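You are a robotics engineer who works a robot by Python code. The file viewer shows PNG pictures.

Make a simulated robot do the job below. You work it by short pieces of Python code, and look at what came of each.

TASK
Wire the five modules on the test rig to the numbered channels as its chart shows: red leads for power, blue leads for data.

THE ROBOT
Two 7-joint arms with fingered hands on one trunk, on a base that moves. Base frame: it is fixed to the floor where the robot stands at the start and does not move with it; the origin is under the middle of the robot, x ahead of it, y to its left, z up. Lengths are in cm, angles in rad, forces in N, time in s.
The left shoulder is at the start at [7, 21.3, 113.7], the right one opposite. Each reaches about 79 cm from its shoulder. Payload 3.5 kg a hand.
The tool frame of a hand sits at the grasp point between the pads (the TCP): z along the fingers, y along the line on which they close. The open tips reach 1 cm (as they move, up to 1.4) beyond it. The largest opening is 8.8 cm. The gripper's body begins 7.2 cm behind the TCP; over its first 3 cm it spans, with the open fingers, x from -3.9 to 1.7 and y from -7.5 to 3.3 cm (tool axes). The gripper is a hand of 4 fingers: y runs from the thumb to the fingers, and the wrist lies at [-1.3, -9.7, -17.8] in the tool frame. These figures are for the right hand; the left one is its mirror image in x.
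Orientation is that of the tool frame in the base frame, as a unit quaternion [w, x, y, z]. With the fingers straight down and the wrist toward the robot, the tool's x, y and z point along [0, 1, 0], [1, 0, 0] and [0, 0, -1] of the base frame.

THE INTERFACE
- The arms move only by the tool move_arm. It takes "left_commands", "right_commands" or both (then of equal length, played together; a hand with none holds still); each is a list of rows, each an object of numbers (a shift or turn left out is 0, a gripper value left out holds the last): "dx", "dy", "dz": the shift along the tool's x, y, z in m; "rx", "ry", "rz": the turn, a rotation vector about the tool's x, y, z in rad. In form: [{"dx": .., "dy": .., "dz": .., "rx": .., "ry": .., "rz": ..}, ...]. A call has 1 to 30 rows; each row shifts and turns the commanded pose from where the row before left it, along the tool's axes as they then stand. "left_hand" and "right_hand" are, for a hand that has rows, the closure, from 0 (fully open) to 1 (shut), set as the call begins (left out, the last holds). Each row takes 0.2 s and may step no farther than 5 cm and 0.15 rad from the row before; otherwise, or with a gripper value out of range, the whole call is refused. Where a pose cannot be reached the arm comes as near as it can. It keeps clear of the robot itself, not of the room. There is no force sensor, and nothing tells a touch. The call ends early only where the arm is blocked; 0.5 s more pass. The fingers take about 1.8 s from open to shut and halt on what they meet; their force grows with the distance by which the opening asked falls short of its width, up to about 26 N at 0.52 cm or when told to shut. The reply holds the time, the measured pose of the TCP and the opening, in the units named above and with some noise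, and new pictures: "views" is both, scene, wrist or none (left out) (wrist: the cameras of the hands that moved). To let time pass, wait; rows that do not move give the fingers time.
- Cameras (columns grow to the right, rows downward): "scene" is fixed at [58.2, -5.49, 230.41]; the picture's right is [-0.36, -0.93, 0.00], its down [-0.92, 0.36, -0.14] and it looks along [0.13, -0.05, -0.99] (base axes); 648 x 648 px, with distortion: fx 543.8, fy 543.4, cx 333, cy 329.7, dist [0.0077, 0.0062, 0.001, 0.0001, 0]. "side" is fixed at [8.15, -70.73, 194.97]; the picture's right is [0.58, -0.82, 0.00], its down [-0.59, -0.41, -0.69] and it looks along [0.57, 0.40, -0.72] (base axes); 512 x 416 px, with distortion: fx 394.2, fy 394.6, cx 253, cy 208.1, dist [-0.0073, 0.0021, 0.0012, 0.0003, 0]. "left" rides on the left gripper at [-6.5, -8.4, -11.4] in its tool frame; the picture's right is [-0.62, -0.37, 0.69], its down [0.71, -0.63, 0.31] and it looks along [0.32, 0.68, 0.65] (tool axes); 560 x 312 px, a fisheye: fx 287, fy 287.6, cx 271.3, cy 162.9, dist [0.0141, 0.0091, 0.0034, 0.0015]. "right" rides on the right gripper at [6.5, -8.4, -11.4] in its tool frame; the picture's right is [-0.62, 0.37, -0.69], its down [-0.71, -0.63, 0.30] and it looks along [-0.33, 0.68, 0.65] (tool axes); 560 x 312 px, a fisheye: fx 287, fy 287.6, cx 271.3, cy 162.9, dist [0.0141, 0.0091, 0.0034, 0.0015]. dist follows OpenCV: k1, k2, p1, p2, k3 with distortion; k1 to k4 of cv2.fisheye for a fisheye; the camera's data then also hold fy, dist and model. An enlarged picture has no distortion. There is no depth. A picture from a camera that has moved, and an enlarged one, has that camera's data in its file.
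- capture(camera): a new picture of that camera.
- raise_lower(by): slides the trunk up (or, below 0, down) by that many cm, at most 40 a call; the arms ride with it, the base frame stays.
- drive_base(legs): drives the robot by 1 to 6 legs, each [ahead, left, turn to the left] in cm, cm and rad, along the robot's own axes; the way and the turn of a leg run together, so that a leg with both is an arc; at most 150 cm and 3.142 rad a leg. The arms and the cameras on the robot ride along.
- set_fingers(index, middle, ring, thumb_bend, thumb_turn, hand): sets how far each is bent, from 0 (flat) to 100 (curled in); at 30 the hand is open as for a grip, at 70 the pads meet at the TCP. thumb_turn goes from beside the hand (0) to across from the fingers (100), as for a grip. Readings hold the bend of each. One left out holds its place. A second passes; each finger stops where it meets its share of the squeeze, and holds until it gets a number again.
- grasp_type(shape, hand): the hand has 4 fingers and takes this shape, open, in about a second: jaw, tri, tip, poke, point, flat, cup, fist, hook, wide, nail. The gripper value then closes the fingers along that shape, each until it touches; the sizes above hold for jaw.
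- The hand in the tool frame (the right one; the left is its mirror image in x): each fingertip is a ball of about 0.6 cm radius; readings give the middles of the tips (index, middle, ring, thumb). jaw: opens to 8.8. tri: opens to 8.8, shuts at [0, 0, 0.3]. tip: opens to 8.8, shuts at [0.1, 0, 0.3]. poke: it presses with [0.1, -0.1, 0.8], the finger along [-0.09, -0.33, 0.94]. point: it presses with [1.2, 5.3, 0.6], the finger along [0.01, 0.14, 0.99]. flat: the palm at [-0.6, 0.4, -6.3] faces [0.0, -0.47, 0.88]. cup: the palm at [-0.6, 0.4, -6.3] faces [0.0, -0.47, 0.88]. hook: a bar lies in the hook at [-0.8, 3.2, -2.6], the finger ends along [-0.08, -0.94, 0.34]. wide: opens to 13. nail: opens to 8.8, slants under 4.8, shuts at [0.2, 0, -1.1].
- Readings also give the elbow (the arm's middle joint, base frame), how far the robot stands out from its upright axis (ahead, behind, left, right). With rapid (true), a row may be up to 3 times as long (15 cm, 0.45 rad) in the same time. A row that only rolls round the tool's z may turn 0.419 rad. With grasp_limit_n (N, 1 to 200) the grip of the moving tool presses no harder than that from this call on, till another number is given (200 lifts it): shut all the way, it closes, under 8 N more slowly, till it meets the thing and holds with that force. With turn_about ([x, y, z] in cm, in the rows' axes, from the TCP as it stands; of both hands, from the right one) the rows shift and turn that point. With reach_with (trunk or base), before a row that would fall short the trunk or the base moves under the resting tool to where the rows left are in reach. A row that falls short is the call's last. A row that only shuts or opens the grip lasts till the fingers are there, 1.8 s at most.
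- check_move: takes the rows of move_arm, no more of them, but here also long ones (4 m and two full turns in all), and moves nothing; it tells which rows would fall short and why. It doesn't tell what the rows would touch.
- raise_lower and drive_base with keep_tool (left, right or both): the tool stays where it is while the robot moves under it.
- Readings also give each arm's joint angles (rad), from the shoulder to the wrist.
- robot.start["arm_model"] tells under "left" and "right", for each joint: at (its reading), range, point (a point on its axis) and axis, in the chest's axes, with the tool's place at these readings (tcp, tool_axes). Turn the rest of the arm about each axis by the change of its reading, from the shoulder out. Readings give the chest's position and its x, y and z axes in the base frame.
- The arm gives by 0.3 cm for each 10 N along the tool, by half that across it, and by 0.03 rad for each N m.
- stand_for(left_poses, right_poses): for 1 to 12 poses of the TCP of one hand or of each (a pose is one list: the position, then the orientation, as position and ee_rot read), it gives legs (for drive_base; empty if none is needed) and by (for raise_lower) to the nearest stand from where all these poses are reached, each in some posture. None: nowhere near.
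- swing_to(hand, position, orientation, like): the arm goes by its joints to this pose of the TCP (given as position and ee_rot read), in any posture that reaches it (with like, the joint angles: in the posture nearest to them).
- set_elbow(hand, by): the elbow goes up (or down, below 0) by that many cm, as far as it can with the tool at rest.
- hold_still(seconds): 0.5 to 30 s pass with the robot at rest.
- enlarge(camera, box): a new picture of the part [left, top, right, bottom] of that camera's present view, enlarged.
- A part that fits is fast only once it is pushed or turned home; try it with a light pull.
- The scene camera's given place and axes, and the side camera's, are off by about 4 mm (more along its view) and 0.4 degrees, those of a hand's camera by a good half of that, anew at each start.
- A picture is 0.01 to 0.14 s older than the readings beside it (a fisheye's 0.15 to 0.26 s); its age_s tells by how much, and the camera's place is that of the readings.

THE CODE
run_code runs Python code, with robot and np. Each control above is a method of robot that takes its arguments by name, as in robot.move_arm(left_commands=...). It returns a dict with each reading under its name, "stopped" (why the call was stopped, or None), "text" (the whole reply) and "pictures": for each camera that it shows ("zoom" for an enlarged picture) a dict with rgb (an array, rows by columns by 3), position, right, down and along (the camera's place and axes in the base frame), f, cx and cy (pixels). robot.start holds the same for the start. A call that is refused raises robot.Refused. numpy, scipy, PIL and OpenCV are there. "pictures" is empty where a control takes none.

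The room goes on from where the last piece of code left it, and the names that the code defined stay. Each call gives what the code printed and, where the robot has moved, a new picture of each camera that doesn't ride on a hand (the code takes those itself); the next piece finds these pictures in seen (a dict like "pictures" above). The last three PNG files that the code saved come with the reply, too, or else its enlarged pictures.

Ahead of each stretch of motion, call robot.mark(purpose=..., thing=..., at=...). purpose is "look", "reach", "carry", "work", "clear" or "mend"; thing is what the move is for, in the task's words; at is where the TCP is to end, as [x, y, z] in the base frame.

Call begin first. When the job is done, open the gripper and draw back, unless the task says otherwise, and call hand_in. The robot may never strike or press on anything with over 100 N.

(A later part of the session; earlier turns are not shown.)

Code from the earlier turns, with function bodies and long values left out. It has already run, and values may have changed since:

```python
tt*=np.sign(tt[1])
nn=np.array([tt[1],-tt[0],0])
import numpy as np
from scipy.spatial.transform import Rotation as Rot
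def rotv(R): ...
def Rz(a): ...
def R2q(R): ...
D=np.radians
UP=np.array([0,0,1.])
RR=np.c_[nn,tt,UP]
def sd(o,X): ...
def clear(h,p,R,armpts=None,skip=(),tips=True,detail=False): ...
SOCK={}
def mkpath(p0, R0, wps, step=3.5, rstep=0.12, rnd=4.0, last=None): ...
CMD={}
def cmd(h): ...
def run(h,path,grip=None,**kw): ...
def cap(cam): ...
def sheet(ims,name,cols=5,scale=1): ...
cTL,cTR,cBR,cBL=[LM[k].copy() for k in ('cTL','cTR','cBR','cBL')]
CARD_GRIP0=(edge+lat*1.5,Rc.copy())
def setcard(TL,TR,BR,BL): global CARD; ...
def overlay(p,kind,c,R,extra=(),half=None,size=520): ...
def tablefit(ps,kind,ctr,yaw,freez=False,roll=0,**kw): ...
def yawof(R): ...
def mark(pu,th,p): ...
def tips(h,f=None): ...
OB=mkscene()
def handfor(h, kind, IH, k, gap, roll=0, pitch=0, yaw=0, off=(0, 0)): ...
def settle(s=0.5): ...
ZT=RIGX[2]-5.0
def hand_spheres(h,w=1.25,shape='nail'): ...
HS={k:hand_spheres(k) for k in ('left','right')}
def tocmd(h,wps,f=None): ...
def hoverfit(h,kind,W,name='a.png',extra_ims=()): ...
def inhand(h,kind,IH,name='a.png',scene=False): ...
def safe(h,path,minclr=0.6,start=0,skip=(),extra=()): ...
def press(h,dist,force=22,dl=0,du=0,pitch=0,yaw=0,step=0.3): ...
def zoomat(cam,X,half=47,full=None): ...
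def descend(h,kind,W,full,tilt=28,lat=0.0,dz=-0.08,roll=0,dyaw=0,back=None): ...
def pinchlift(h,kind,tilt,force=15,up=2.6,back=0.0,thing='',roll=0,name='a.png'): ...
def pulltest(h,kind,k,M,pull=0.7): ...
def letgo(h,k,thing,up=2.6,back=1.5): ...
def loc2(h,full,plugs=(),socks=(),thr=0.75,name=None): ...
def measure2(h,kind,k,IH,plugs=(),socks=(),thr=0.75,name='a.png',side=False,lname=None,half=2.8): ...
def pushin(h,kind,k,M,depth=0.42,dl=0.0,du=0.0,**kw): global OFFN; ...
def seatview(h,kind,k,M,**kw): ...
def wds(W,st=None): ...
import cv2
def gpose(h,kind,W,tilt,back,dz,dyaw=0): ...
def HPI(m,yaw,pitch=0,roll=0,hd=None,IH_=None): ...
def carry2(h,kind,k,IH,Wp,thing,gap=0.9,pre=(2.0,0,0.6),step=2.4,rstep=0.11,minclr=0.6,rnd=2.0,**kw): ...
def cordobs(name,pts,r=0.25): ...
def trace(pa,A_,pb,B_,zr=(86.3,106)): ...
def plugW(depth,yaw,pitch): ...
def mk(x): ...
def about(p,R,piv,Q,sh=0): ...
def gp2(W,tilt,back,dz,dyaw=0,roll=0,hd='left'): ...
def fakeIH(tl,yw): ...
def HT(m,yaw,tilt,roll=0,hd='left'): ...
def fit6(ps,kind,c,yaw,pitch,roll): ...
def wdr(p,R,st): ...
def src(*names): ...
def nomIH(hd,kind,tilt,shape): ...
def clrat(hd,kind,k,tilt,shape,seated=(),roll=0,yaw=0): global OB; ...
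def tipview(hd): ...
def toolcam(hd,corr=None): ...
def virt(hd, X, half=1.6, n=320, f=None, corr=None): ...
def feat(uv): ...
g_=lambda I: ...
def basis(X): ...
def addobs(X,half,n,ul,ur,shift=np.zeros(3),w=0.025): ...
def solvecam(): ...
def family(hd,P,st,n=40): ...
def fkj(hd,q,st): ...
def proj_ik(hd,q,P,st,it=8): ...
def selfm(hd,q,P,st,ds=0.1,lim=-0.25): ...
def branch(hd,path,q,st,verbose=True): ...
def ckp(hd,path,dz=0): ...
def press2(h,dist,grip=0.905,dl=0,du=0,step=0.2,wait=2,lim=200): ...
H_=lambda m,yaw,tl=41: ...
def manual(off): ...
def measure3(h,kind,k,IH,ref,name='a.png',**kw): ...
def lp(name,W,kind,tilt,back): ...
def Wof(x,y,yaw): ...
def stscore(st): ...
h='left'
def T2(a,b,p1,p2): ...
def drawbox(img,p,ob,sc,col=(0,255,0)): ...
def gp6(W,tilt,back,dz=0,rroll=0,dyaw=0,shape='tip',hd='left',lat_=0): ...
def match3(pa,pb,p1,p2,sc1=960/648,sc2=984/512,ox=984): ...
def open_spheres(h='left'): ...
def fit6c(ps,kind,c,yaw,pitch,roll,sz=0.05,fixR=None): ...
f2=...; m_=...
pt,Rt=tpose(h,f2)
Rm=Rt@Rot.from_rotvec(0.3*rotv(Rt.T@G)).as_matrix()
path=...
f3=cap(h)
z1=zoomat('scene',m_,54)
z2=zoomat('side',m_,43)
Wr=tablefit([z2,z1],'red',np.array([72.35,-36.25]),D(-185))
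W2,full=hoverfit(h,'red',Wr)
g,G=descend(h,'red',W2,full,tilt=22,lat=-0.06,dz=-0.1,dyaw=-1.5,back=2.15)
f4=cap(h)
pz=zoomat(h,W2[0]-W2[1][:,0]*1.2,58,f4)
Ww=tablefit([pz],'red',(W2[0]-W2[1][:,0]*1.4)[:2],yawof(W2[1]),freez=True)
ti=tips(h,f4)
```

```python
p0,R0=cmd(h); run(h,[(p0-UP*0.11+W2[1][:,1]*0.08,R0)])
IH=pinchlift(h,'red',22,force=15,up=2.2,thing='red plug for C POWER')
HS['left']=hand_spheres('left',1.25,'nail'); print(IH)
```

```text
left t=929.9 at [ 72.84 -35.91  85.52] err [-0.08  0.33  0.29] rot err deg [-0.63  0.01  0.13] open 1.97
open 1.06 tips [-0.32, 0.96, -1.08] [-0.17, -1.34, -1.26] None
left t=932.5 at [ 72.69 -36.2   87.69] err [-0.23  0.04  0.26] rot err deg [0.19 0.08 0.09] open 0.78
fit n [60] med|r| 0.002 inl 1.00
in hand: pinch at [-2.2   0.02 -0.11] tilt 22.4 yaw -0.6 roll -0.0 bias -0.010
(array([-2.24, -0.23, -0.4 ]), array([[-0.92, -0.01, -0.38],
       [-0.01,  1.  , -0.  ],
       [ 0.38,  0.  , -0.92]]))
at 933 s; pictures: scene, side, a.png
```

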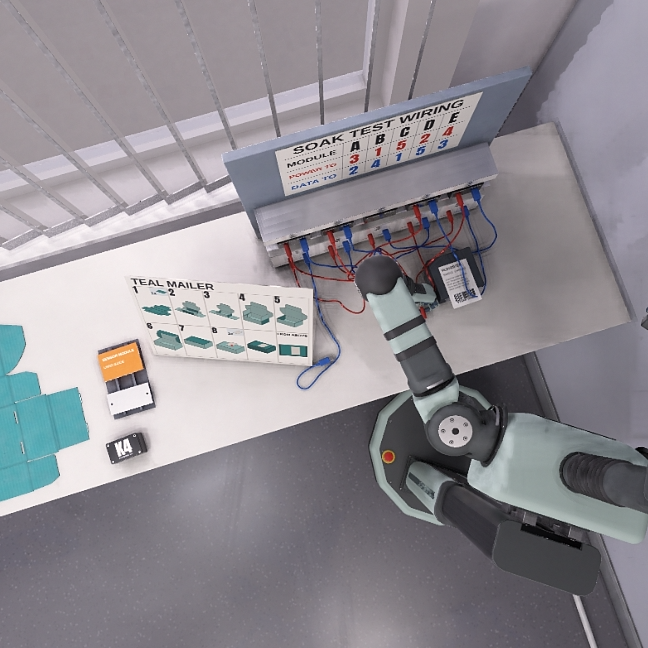

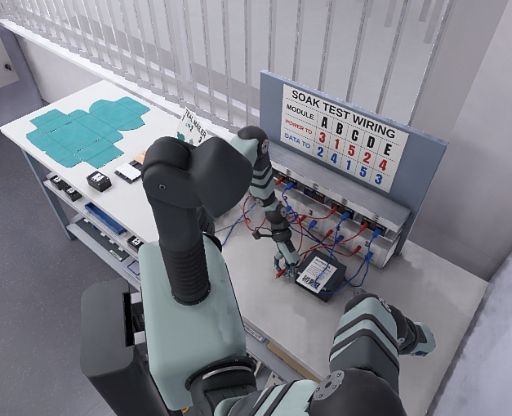

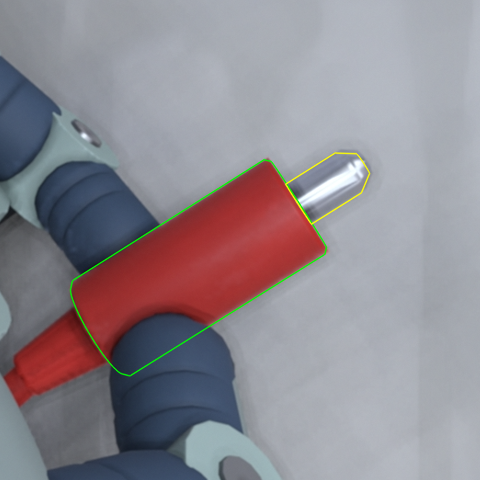

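```python
for kk in [x for x in OB if x.startswith('cordR3_')]: OB.pop(kk)
Wp=[HPI([74.0,-34.8,93],-174,0,0),HPI([78.8,-33.8,99.2],-136,0,0),HPI([84.5,-33,103],-88,0,0),HPI([88.3,-32,103.8],-44,0,0)]
t=handfor(h,'red',IH,'Cp',0.9); b=(t[0]-nn*1.9+tt*(-0.3)+UP*0.6,Rz(D(-6))@t[1])
path=mkpath(*cmd(h),tocmd(h,Wp+[b,t]),step=2.4,rstep=0.125,rnd=2.0); print(len(path),wds(path))
print([min(clear(h,*p_,detail=True).items(),key=lambda t:t[1]) for p_ in path])
safe(h,path,minclr=0.1,extra=[(path[-1][0]+nn*2.8,path[-1][1])])
assert min(wds(path))>=28
mark('carry','red plug for C POWER',t[0]); run(h,path); settle()
KM=dict(plugs=['Bd','Bp'],socks=['Cd'],thr=0.8)
IH=inhand(h,'red',IH,name=None)[0]
M=measure2(h,'red','Cp',IH,side=True,**KM)
```

```text
27 [41.0, 39.0, 38.0, 37.0, 36.0, 35.0, 34.0, 33.0, 32.0, 31.0, 30.0, 30.0, 29.0, 29.0, 28.0, 28.0, 29.0, 29.0, 30.0, 31.0, 32.0, 33.0, 35.0, 36.0, 38.0, 40.0, 41.0]
[('cordR5l_1', 0.7), ('printer', 1.8), ('printer', 3.0), ('printer', 3.9), ('printer', 4.8), ('cordR2_2', 4.6), ('cordR2_2', 4.4), ('cordR2_2', 4.1), ('cordR2_2', 3.8), ('cordR2_2', 3.5), ('cordR2_2', 3.5), ('cordR2_2', 3.2), ('cordR2_2', 3.2), ('cordR2_2', 3.4), ('cordR2_2', 3.5), ('cordR2_2', 3.5), ('cordR2_2', 3.6), ('cordR2_2', 3.7), ('cordR2_2', 3.9), ('cordR2_2', 3.9), ('cordR2_2', 3.8), ('cordR2_2', 3.7), ('cordR2_1', 3.7), ('cordB2_0', 3.3), ('cordB2_0', 2.9), ('plugBd', 2.4), ('plugBd', 2.0)]
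left 27 rows; worst clr (0.73, 'cordR5l_1', 0) min margin 0.18 max err 0.00 q [ 2.15  0.21 -0.02  1.74  0.87 -0.23  1.84] elbow [ 71.69 -35.95 141.12]
every row is in reach
left t=938.8 at [ 93.22 -30.36 101.3 ] err [-0.17 -0.08  0.17] rot err deg [-0.23  0.14 -0.05] open 0.78
fit n [59] med|r| 0.005 inl 1.00
in hand: pinch at [-2.2   0.02 -0.09] tilt 21.5 yaw 1.2 roll -0.0 bias -0.005
loc2 [('Bd', 42, 0.015), ('Bp', 58, 0.036), ('Cd', array([ 0., -0.]))] shift [ 0.07 -0.03  0.06] rot [ 0.13 -0.04 -0.02]
wrist tip vs Cp : depth -0.80 left 0.04 up -0.03 | yaw 1.6 pitch 1.0 roll -0.2 | face gap 1.68
fit n [60, 37] med|r| 0.007 inl 0.99
in hand: pinch at [-2.21  0.07 -0.17] tilt 21.5 yaw 1.1 roll -0.0 bias -0.012
both  tip vs Cp : depth -0.79 left -0.02 up 0.05 | yaw 1.4 pitch 1.0 roll -0.2 | face gap 1.67
at 939 s; pictures: scene, side, a.png
```

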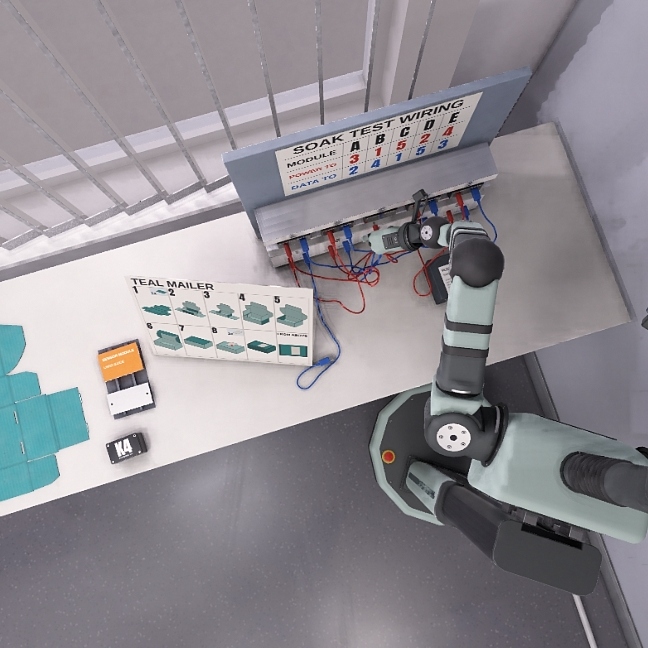

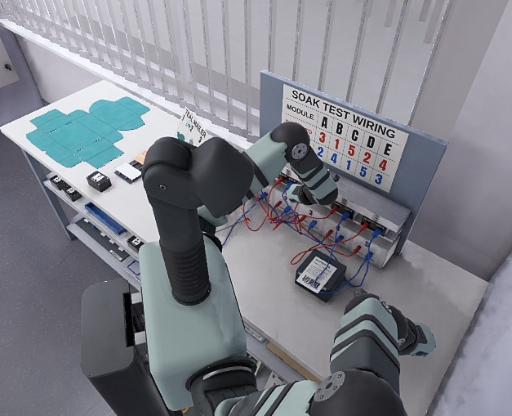

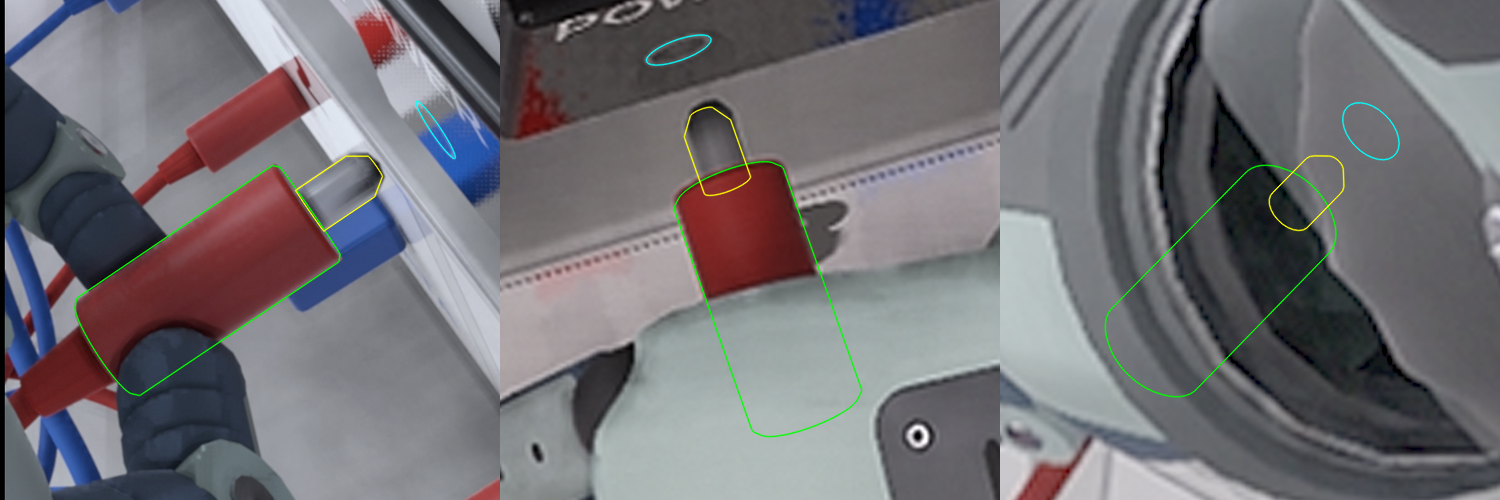

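```python
M['eb']=np.array([-0.8,0.0,0.03])
M=pushin(h,'red','Cp',M,0.45,**KM)
```

```text
left t=941.3 at [ 94.41 -30.19 101.26] err [-0.22  0.19  0.16] rot err deg [-0.11  0.14 -0.03] open 0.69
loc2 [('Bd', 37, 0.021), ('Bp', 58, 0.039)] shift [ 0.03 -0.04  0.01] rot [ 0.09 -0.03  0.01]
wrist tip vs Cp : depth 0.25 left 0.17 up -0.20 | yaw 0.3 pitch -2.7 roll -0.2 | face gap 0.63
fit n [58, 35] med|r| 0.007 inl 0.99
in hand: pinch at [-2.13 -0.01 -0.23] tilt 23.0 yaw -1.9 roll 0.1 bias -0.010
both  tip vs Cp : depth 0.24 left 0.07 up -0.05 | yaw -1.4 pitch -0.5 roll -0.2 | face gap 0.64
load [ 0.15 -0.21  0.05]
at 942 s; pictures: scene, side, a.png
```

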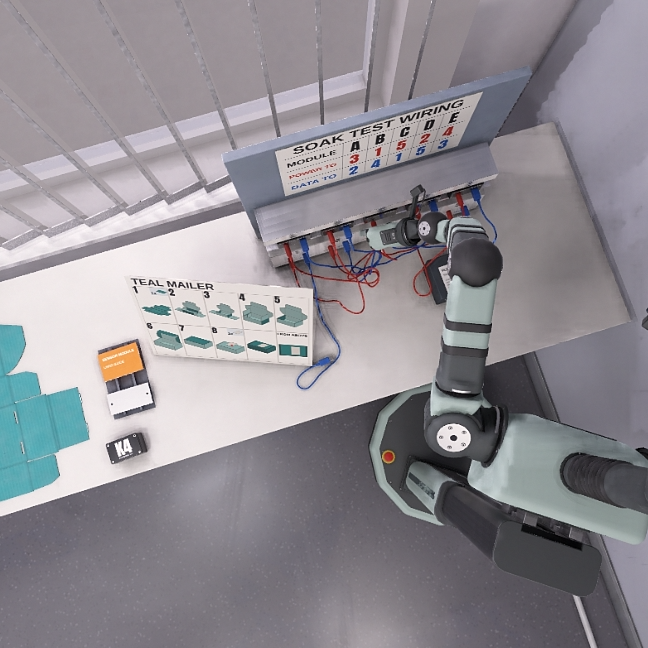

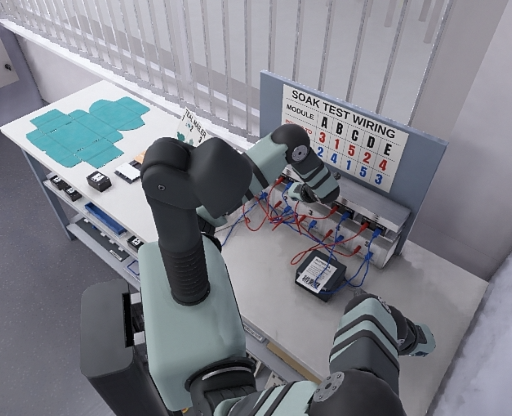

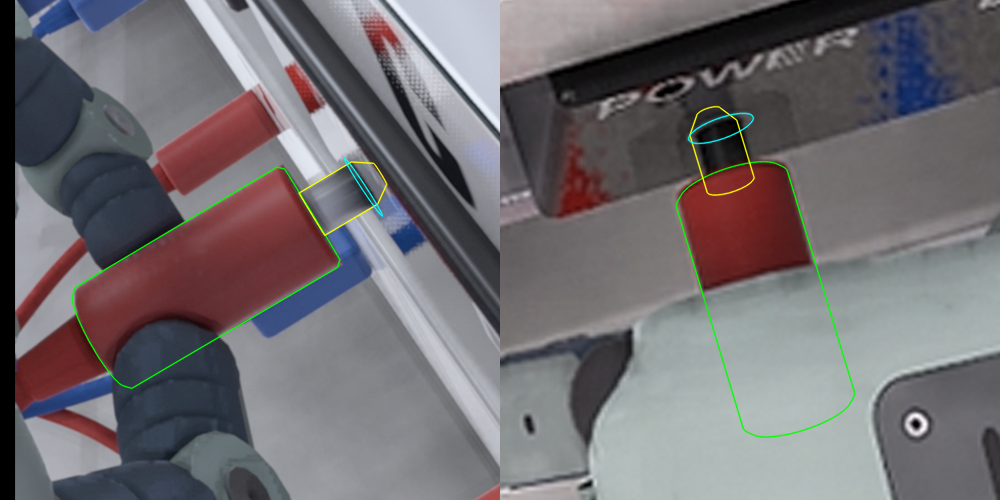

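```python
mark('work','press the red plug home in C POWER',CMD[h][0]+nn*1.25)
press(h,1.25,force=22,dl=-0.28,du=-0.05)
M=seatview(h,'red','Cp',M,**KM)
sheet([overlay(M['pz'],'red',SOCK['Cp'],RR,size=600,half=2.8),overlay(M['scene'],'red',SOCK['Cp'],RR,size=600,half=2.0)],'b.png',2)
```

```text
left t=943.7 at [ 95.11 -30.45 101.38] err [-0.75  0.31  0.33] rot err deg [ 0.    0.25 -0.01] open 0.71
loc2 [('Bd', 39, 0.025), ('Bp', 58, 0.033)] shift [ 0.06 -0.04 -0.02] rot [0.08 0.02 0.02]
wrist tip vs Cp : depth 0.90 left 0.13 up -0.16 | yaw 2.7 pitch -2.0 roll -0.0 | face gap -0.02
fit n [57, 21] med|r| 0.004 inl 0.95
in hand: pinch at [-2.    0.09 -0.16] tilt 23.1 yaw 1.2 roll 0.0 bias -0.003
both  tip vs Cp : depth 0.91 left 0.04 up -0.02 | yaw 1.7 pitch -0.7 roll -0.1 | face gap -0.03
load [ 0.59 -0.21 -0.11]
{'rigtop': 1.8, 'mod1': 2.1, 'mod2': 1.3, 'mod3': 5.3, 'plugBd': 2.1, 'cordR2_2': 5.2, 'cordR2_3': 5.4, 'cordB2_0': 3.6, 'cordB2_1': 3.7, 'cordB2_2': 5.7}
at 944 s; pictures: scene, side, a.png, b.png
```

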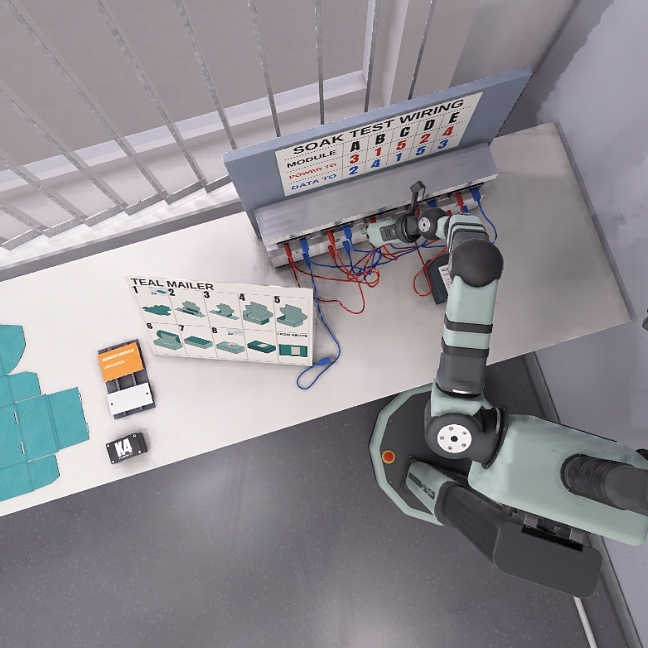

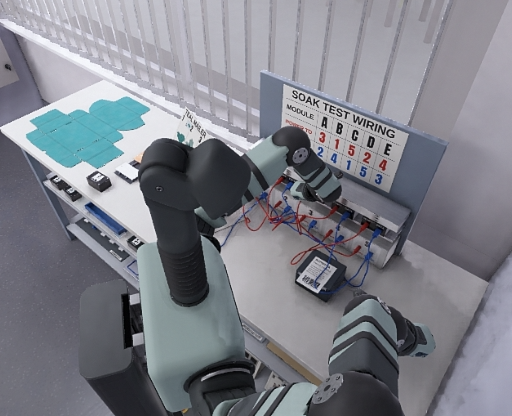

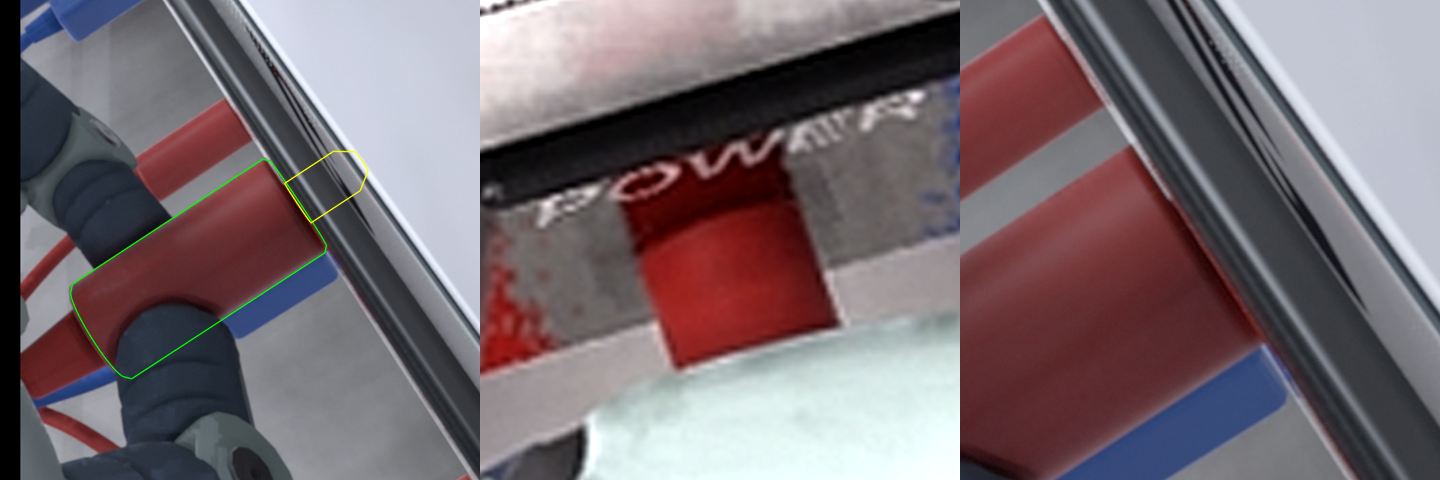

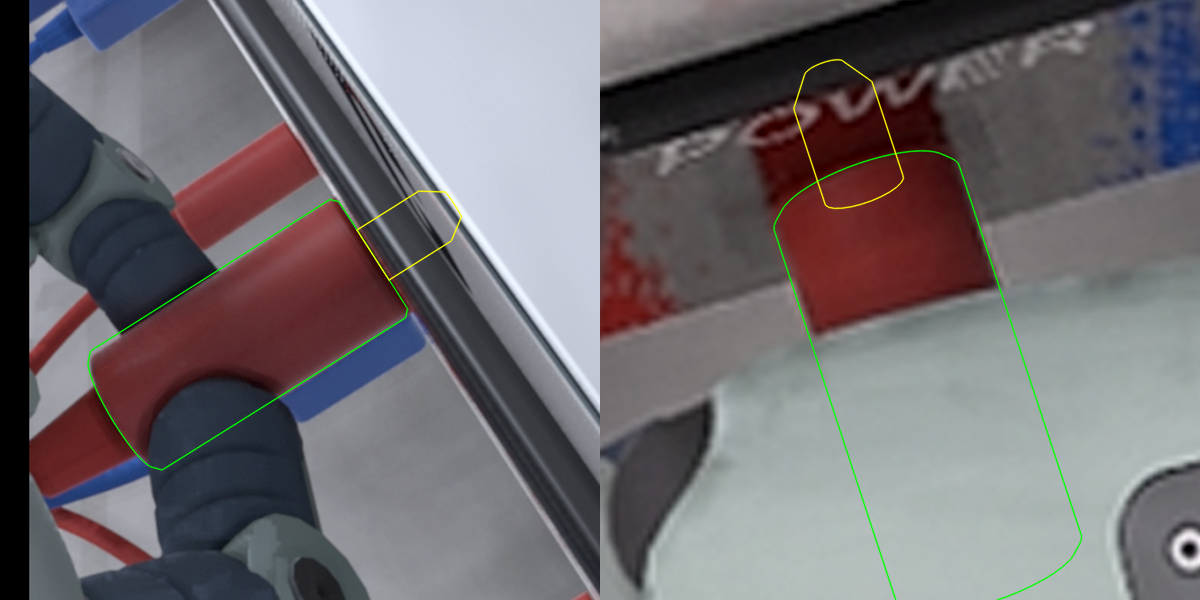

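```python
pulltest(h,'red','Cp',M,0.7)
```

```text
left t=945.7 at [ 94.71 -30.4  101.29] err [0.13 0.09 0.2 ] rot err deg [-0.21 -0.08 -0.16] open 0.69
hand moved [-0.38  0.03 -0.07]
at 946 s; pictures: scene, side, a.png
```

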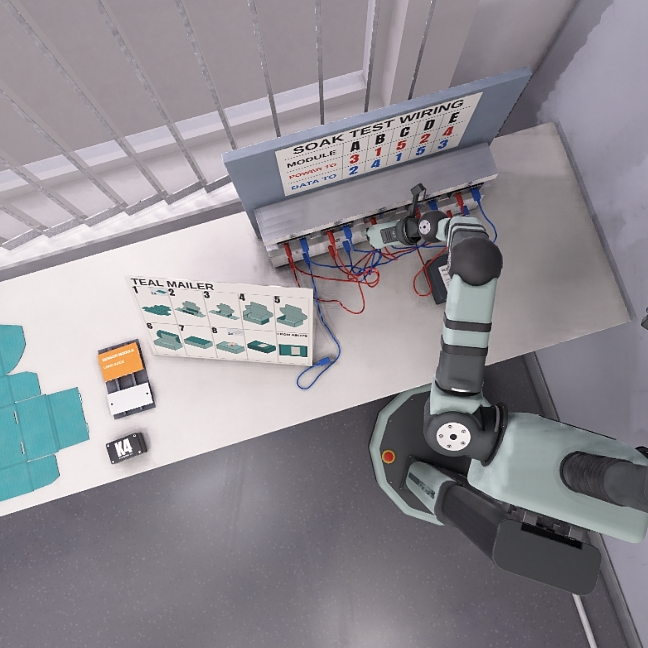

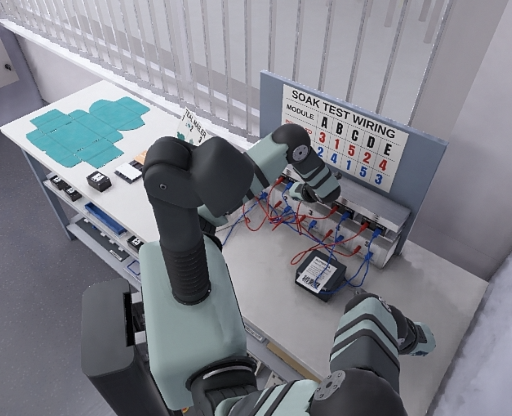

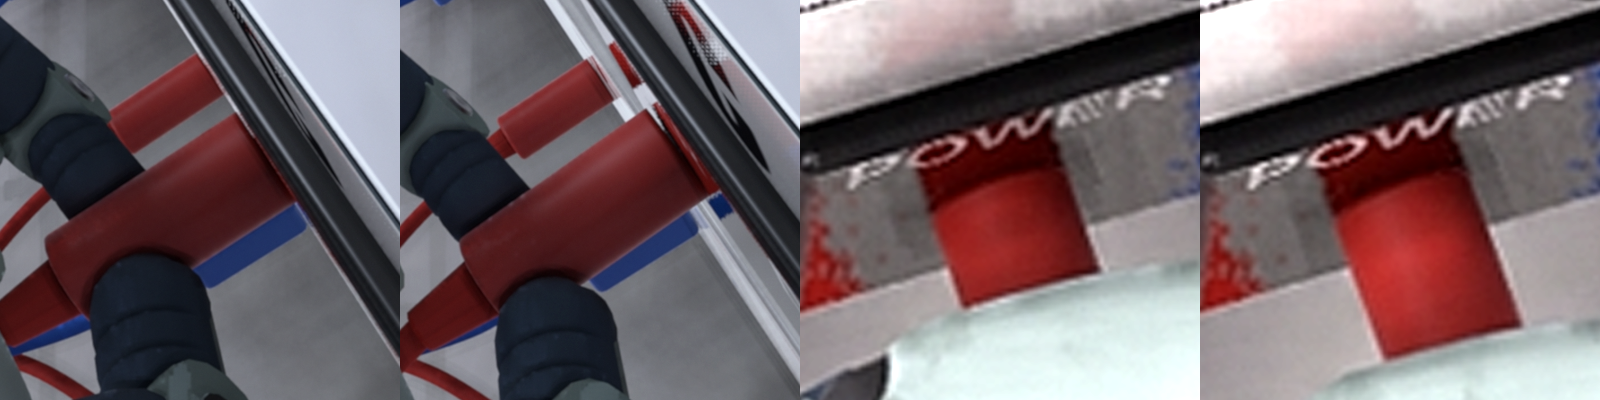

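```python
letgo(h,'Cp','red plug in C POWER')
full=loc2(h,cap(h),['Bd','3p','2d'],['Cd'],0.8); ims=[]
for k in ['3d','3p','2d','2p']:
    p=zoomat(h,SOCK[k]-nn*1.3,30,full); p['dx']=full['dx']; ims.append(overlay(p,'red' if k[1]=='p' else 'blue',SOCK[k]-nn*0.02,RR,size=480,half=2.6))
sheet(ims,'b.png',4)
c0=np.array([78,-12,ZT+2]); s1=zoomat('scene',c0,75); s2=zoomat('side',np.array([88,-30,ZT+10]),52)
sheet([cv2.resize(s1['rgb'],(960,960),interpolation=cv2.INTER_CUBIC),cv2.resize(s2['rgb'],(984,800),interpolation=cv2.INTER_CUBIC)],'a.png',2)
```

```text
open 1.85 tips [-0.21, 1.56, -0.94] [-0.15, -1.72, -1.07] None
left t=948.7 at [ 93.07 -30.26 103.9 ] err [-0.01  0.11  0.21] rot err deg [-0.28  0.03 -0.41] open 1.87
loc2 [('Bd', 62, 0.01), ('3p', 60, 0.021), ('2d', 29, 0.017), ('Cd', array([0.01, 0.  ]))] shift [ 0.07 -0.02 -0.03] rot [-0.03  0.04  0.05]
at 949 s; pictures: scene, side, b.png, a.png
```

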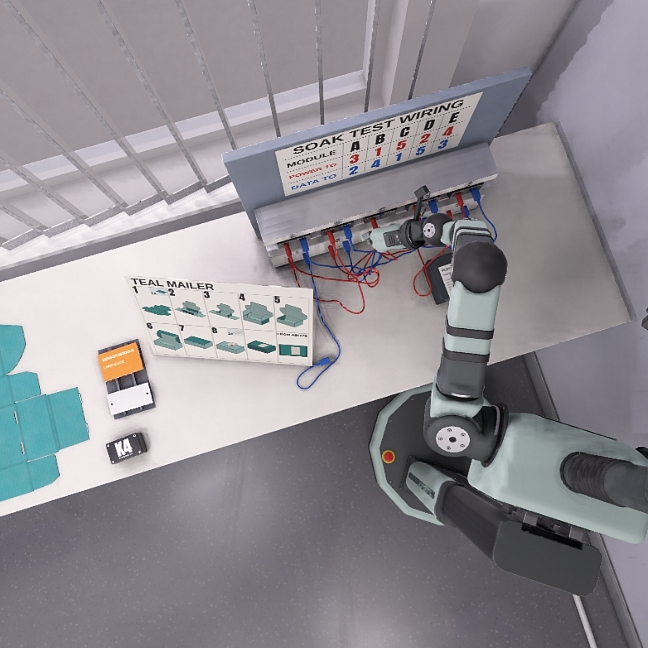

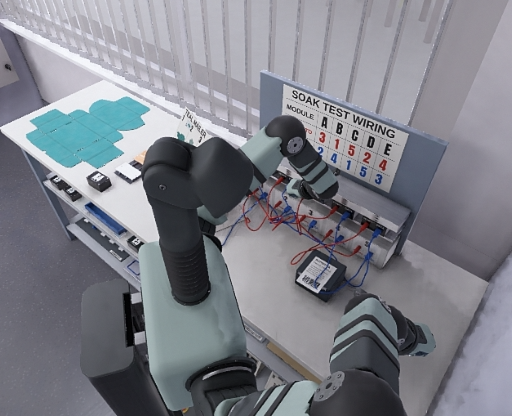

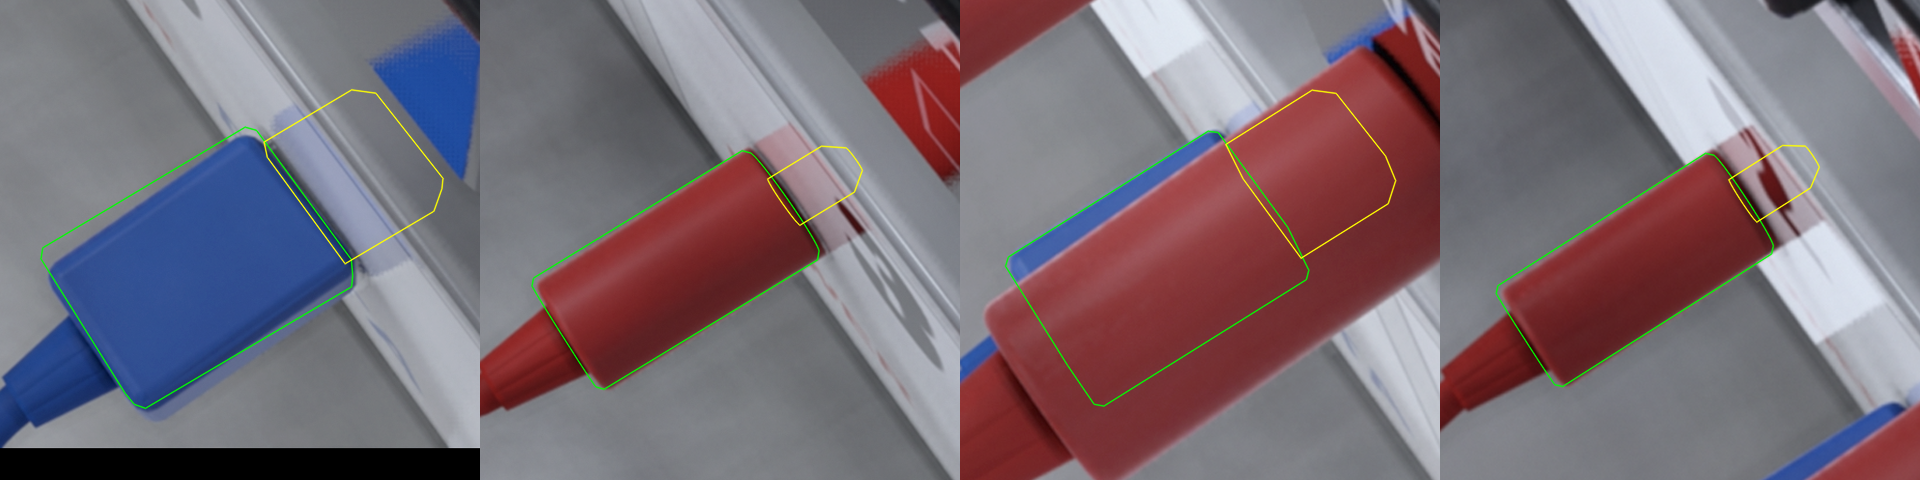

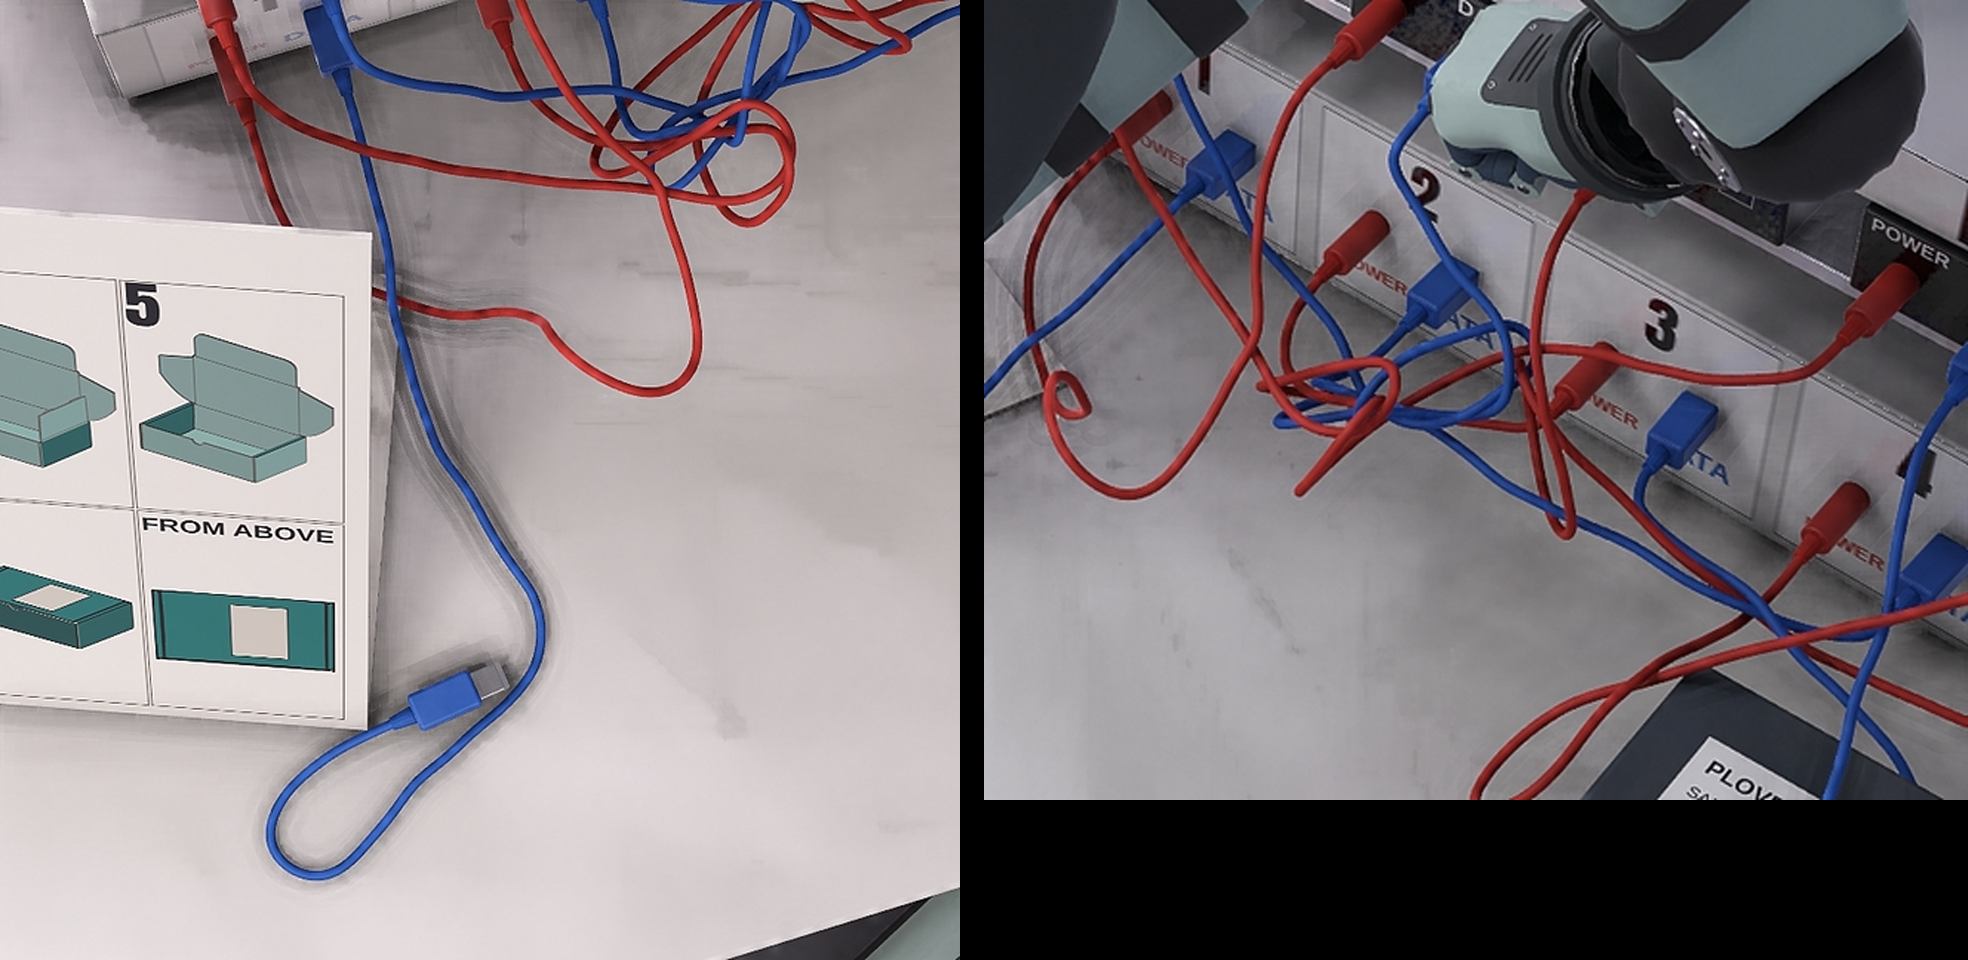

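```python
z1=zoomat('scene',np.array([70.25,-7.4,ZT+0.6]),54)
Wl=tablefit([z1],'blue',np.array([70.25,-7.4]),D(-88))
print(OB['card'],OB['support'],CARD); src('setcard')
HS['left']=hand_spheres('left',1.75,'tip')
for tilt in(10,20,30,40):
    for rl in(-15,0,15,25):
        g,G=gp6(Wl,tilt,2.1,0.03,rroll=rl); print(tilt,rl,{k:v for k,v in clear('left',g,G,detail=True).items() if v<3},wds([(g,G)]))
A=cv2.resize(z1['rgb'],(960,960),interpolation=cv2.INTER_CUBIC)
for n in('card','support'): drawbox(A,z1,OB[n],960/648)
sheet([overlay(z1,'blue',*Wl,size=960,half=5),A],'a.png',2)
```

```text
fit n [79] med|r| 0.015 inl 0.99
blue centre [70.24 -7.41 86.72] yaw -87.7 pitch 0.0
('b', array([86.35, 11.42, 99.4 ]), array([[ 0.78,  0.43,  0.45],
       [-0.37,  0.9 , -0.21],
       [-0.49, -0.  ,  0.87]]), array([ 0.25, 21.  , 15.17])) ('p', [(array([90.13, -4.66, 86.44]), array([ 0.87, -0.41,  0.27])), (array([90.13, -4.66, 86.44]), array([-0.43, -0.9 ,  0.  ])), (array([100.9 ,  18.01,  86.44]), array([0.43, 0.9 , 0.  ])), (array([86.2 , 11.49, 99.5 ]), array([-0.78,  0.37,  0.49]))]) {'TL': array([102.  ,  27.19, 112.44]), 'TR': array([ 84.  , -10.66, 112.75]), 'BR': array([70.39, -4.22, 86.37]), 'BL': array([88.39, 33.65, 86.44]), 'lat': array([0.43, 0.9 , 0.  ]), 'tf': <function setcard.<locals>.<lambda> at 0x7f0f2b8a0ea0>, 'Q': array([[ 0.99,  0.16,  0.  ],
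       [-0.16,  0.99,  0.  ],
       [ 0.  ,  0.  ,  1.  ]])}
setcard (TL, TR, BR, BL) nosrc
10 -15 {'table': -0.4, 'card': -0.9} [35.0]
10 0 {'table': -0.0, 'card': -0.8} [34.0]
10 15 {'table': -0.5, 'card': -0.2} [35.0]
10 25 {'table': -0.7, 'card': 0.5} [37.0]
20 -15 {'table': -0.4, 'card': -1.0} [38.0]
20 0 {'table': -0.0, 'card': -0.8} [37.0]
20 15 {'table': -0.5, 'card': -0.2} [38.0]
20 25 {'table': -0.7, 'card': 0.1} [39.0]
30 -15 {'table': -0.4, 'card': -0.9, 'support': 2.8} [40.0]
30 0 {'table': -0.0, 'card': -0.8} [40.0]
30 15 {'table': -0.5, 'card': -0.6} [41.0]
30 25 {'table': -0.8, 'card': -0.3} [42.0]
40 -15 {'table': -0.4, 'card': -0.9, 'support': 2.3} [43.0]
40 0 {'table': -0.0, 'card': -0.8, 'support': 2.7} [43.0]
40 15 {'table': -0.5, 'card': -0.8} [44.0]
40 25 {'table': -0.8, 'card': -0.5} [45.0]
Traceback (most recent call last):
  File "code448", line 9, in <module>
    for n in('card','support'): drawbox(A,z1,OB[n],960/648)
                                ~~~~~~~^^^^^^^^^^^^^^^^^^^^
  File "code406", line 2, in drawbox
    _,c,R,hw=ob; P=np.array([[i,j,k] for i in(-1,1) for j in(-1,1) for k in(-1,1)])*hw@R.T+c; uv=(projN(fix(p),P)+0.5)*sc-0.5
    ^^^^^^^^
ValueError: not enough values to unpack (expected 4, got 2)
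at 949 s; pictures: 3570_zoom.png
```

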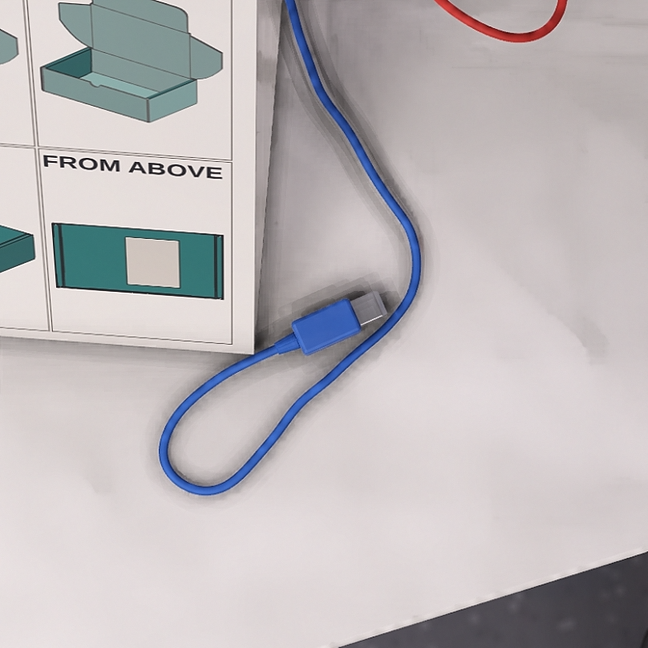

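```python
S=hand_spheres('left',1.65,'tip'); names=['idx']*12+['thb']*16+['mid']*12+['ring']*12+['rest']*(len(S)-52)
def parts(g,G,ob):
    X=g+S[:,:3]@G.T; d=sd(ob,X)-S[:,3]; return {n:round(float(min(d[i] for i in range(len(S)) if names[i]==n)),1) for n in('idx','mid','ring','rest')}
for tilt in(-20,-10,0,10,20):
    for back in(2.1,1.5):
        print(tilt,back,[ (rl,min(parts(*gp6(Wl,tilt,back,0.03,rroll=rl),OB['card']).values())) for rl in(0,6,12)],parts(*gp6(Wl,tilt,back,0.03),OB['card']))
print('shift needed at tilt 32')
for dx_,dy_ in[(0,-2),(0,-3),(0,-4),(0,-5),(0,-6),(0,-8),(-1,0),(-2,0),(-3,0),(-2,-2),(-2,-4)]:
    g,G=gp6(Wl,32,2.1,0.03); print(dx_,dy_,parts(g+np.array([dx_,dy_,0]),G,OB['card']))
A=cv2.resize(z1['rgb'],(960,960),interpolation=cv2.INTER_CUBIC); drawbox(A,z1,OB['card'],960/648)
sheet([overlay(z1,'blue',*Wl,size=960,half=5),A],'a.png',2)
```

```text
-20 2.1 [(0, -0.2), (6, 0.3), (12, 0.8)] {'idx': 1.4, 'mid': 0.7, 'ring': -0.2, 'rest': 1.1}
-20 1.5 [(0, 0.1), (6, 0.5), (12, 0.9)] {'idx': 2.0, 'mid': 1.2, 'ring': 0.1, 'rest': 1.3}
-10 2.1 [(0, -0.0), (6, 0.3), (12, 0.4)] {'idx': 1.3, 'mid': 0.1, 'ring': -0.0, 'rest': 1.0}
-10 1.5 [(0, -0.3), (6, 0.2), (12, 0.6)] {'idx': 1.9, 'mid': 0.7, 'ring': -0.3, 'rest': 1.0}
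0 2.1 [(0, -0.5), (6, -0.2), (12, -0.0)] {'idx': 0.7, 'mid': -0.5, 'ring': 0.0, 'rest': 0.9}
0 1.5 [(0, -0.2), (6, 0.2), (12, 0.5)] {'idx': 1.2, 'mid': 0.0, 'ring': -0.2, 'rest': 0.9}
10 2.1 [(0, -0.8), (6, -0.7), (12, -0.4)] {'idx': -0.1, 'mid': -0.8, 'ring': 0.0, 'rest': 0.8}
10 1.5 [(0, -0.5), (6, -0.2), (12, 0.0)] {'idx': 0.5, 'mid': -0.5, 'ring': -0.2, 'rest': 0.9}
20 2.1 [(0, -0.8), (6, -0.7), (12, -0.4)] {'idx': -0.6, 'mid': -0.8, 'ring': -0.1, 'rest': 1.0}
20 1.5 [(0, -0.7), (6, -0.6), (12, -0.4)] {'idx': -0.3, 'mid': -0.7, 'ring': -0.3, 'rest': 0.8}
shift needed at tilt 32
0 -2 {'idx': 0.1, 'mid': -0.7, 'ring': -0.8, 'rest': 0.6}
0 -3 {'idx': 0.7, 'mid': -0.3, 'ring': -0.9, 'rest': 0.3}
0 -4 {'idx': 1.6, 'mid': 0.4, 'ring': -0.5, 'rest': 0.0}
0 -5 {'idx': 2.5, 'mid': 1.3, 'ring': -0.1, 'rest': -0.0}
0 -6 {'idx': 3.4, 'mid': 2.2, 'ring': 0.7, 'rest': 0.5}
0 -8 {'idx': 5.3, 'mid': 4.1, 'ring': 2.5, 'rest': 2.3}
-1 0 {'idx': -0.6, 'mid': -0.3, 'ring': 0.5, 'rest': 2.1}
-2 0 {'idx': -0.2, 'mid': 0.5, 'ring': 1.2, 'rest': 2.8}
-3 0 {'idx': 0.6, 'mid': 1.3, 'ring': 2.0, 'rest': 3.6}
-2 -2 {'idx': 1.3, 'mid': 0.9, 'ring': 0.5, 'rest': 2.2}
-2 -4 {'idx': 2.8, 'mid': 1.8, 'ring': 1.2, 'rest': 1.7}
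at 949 s; pictures: a.png
```

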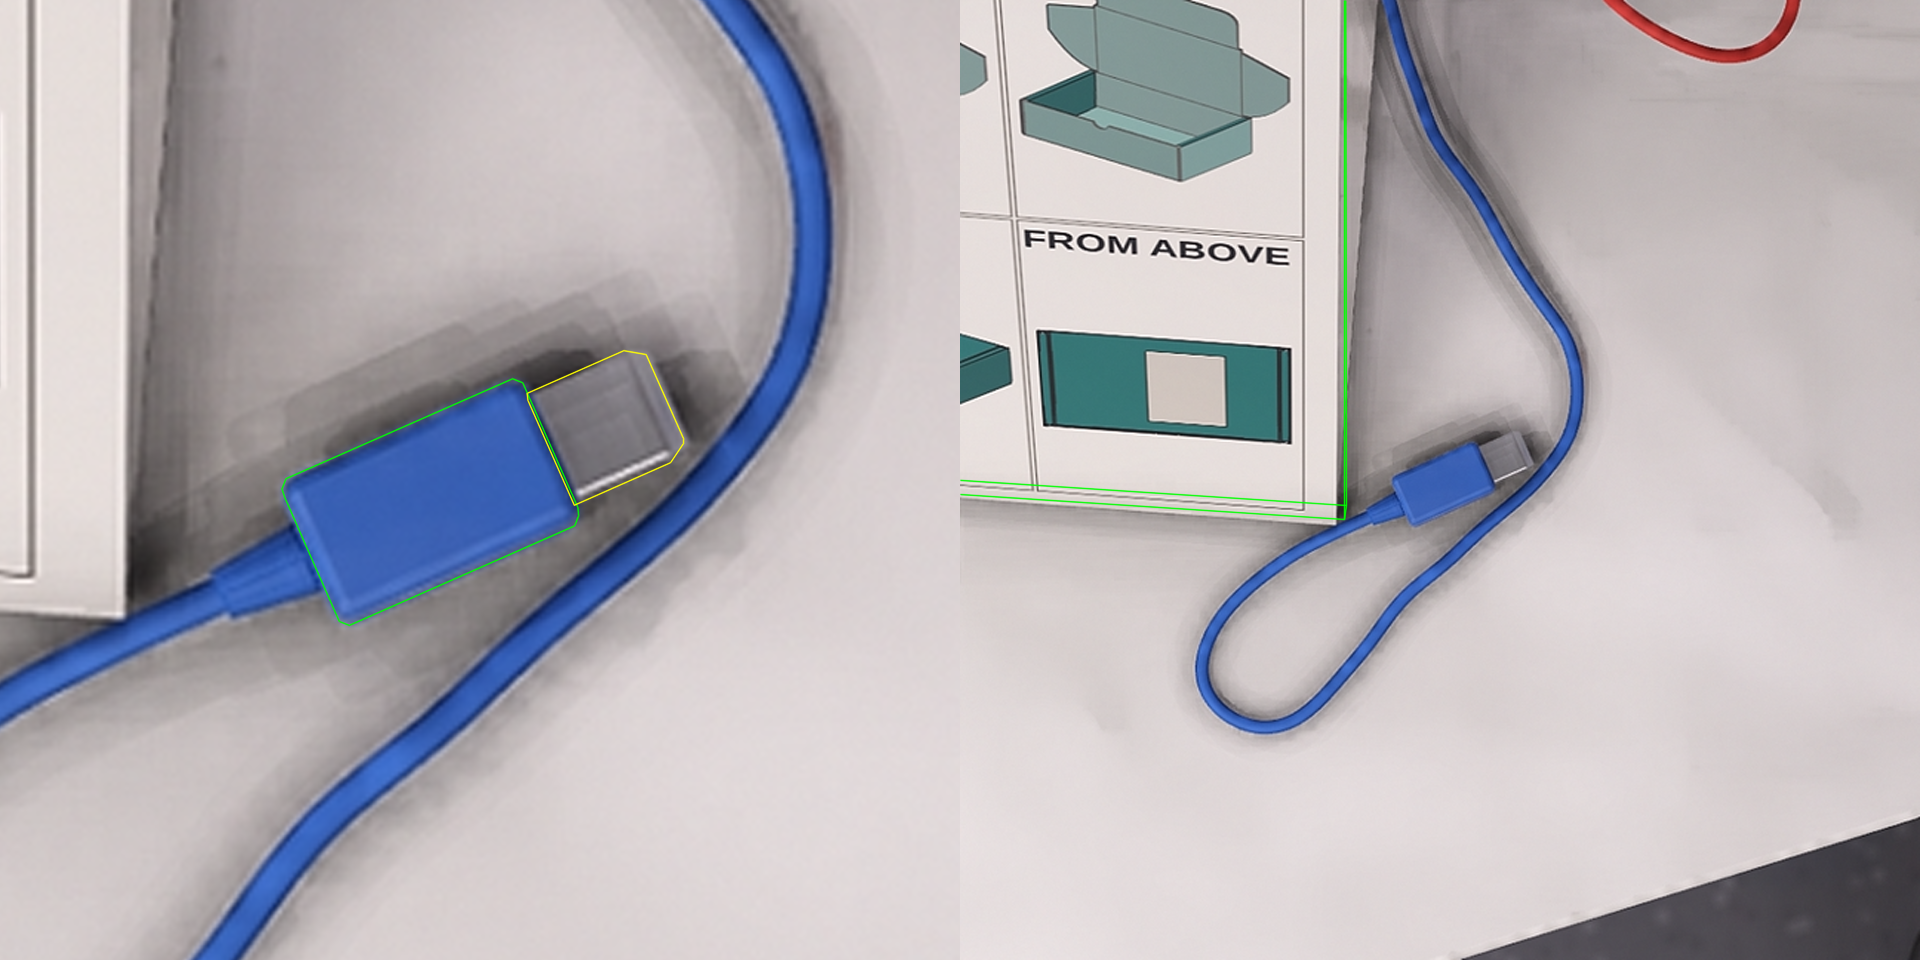

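```python
print('orig',cTL,cTR,cBR,cBL); print('grip0',CARD_GRIP0)
P0=robot.start['pictures']['scene']; P1=cap('scene')
A=np.hstack([cv2.resize(p['rgb'][215:405,110:400],None,fx=3.3,fy=3.3,interpolation=cv2.INTER_CUBIC) for p in (P0,P1)])
sheet([A],'a.png',1)
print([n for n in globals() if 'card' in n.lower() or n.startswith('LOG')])
for k in('1p','1d','Ap','Ad'): print(k,SOCK[k])
```

```text
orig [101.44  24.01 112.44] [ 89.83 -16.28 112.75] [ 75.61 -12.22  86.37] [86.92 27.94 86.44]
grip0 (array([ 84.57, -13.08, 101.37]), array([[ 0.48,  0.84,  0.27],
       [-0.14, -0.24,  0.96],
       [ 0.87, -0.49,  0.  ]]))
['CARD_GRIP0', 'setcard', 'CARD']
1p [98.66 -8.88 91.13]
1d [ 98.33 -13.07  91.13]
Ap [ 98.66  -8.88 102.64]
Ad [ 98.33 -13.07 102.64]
at 949 s; pictures: a.png
```

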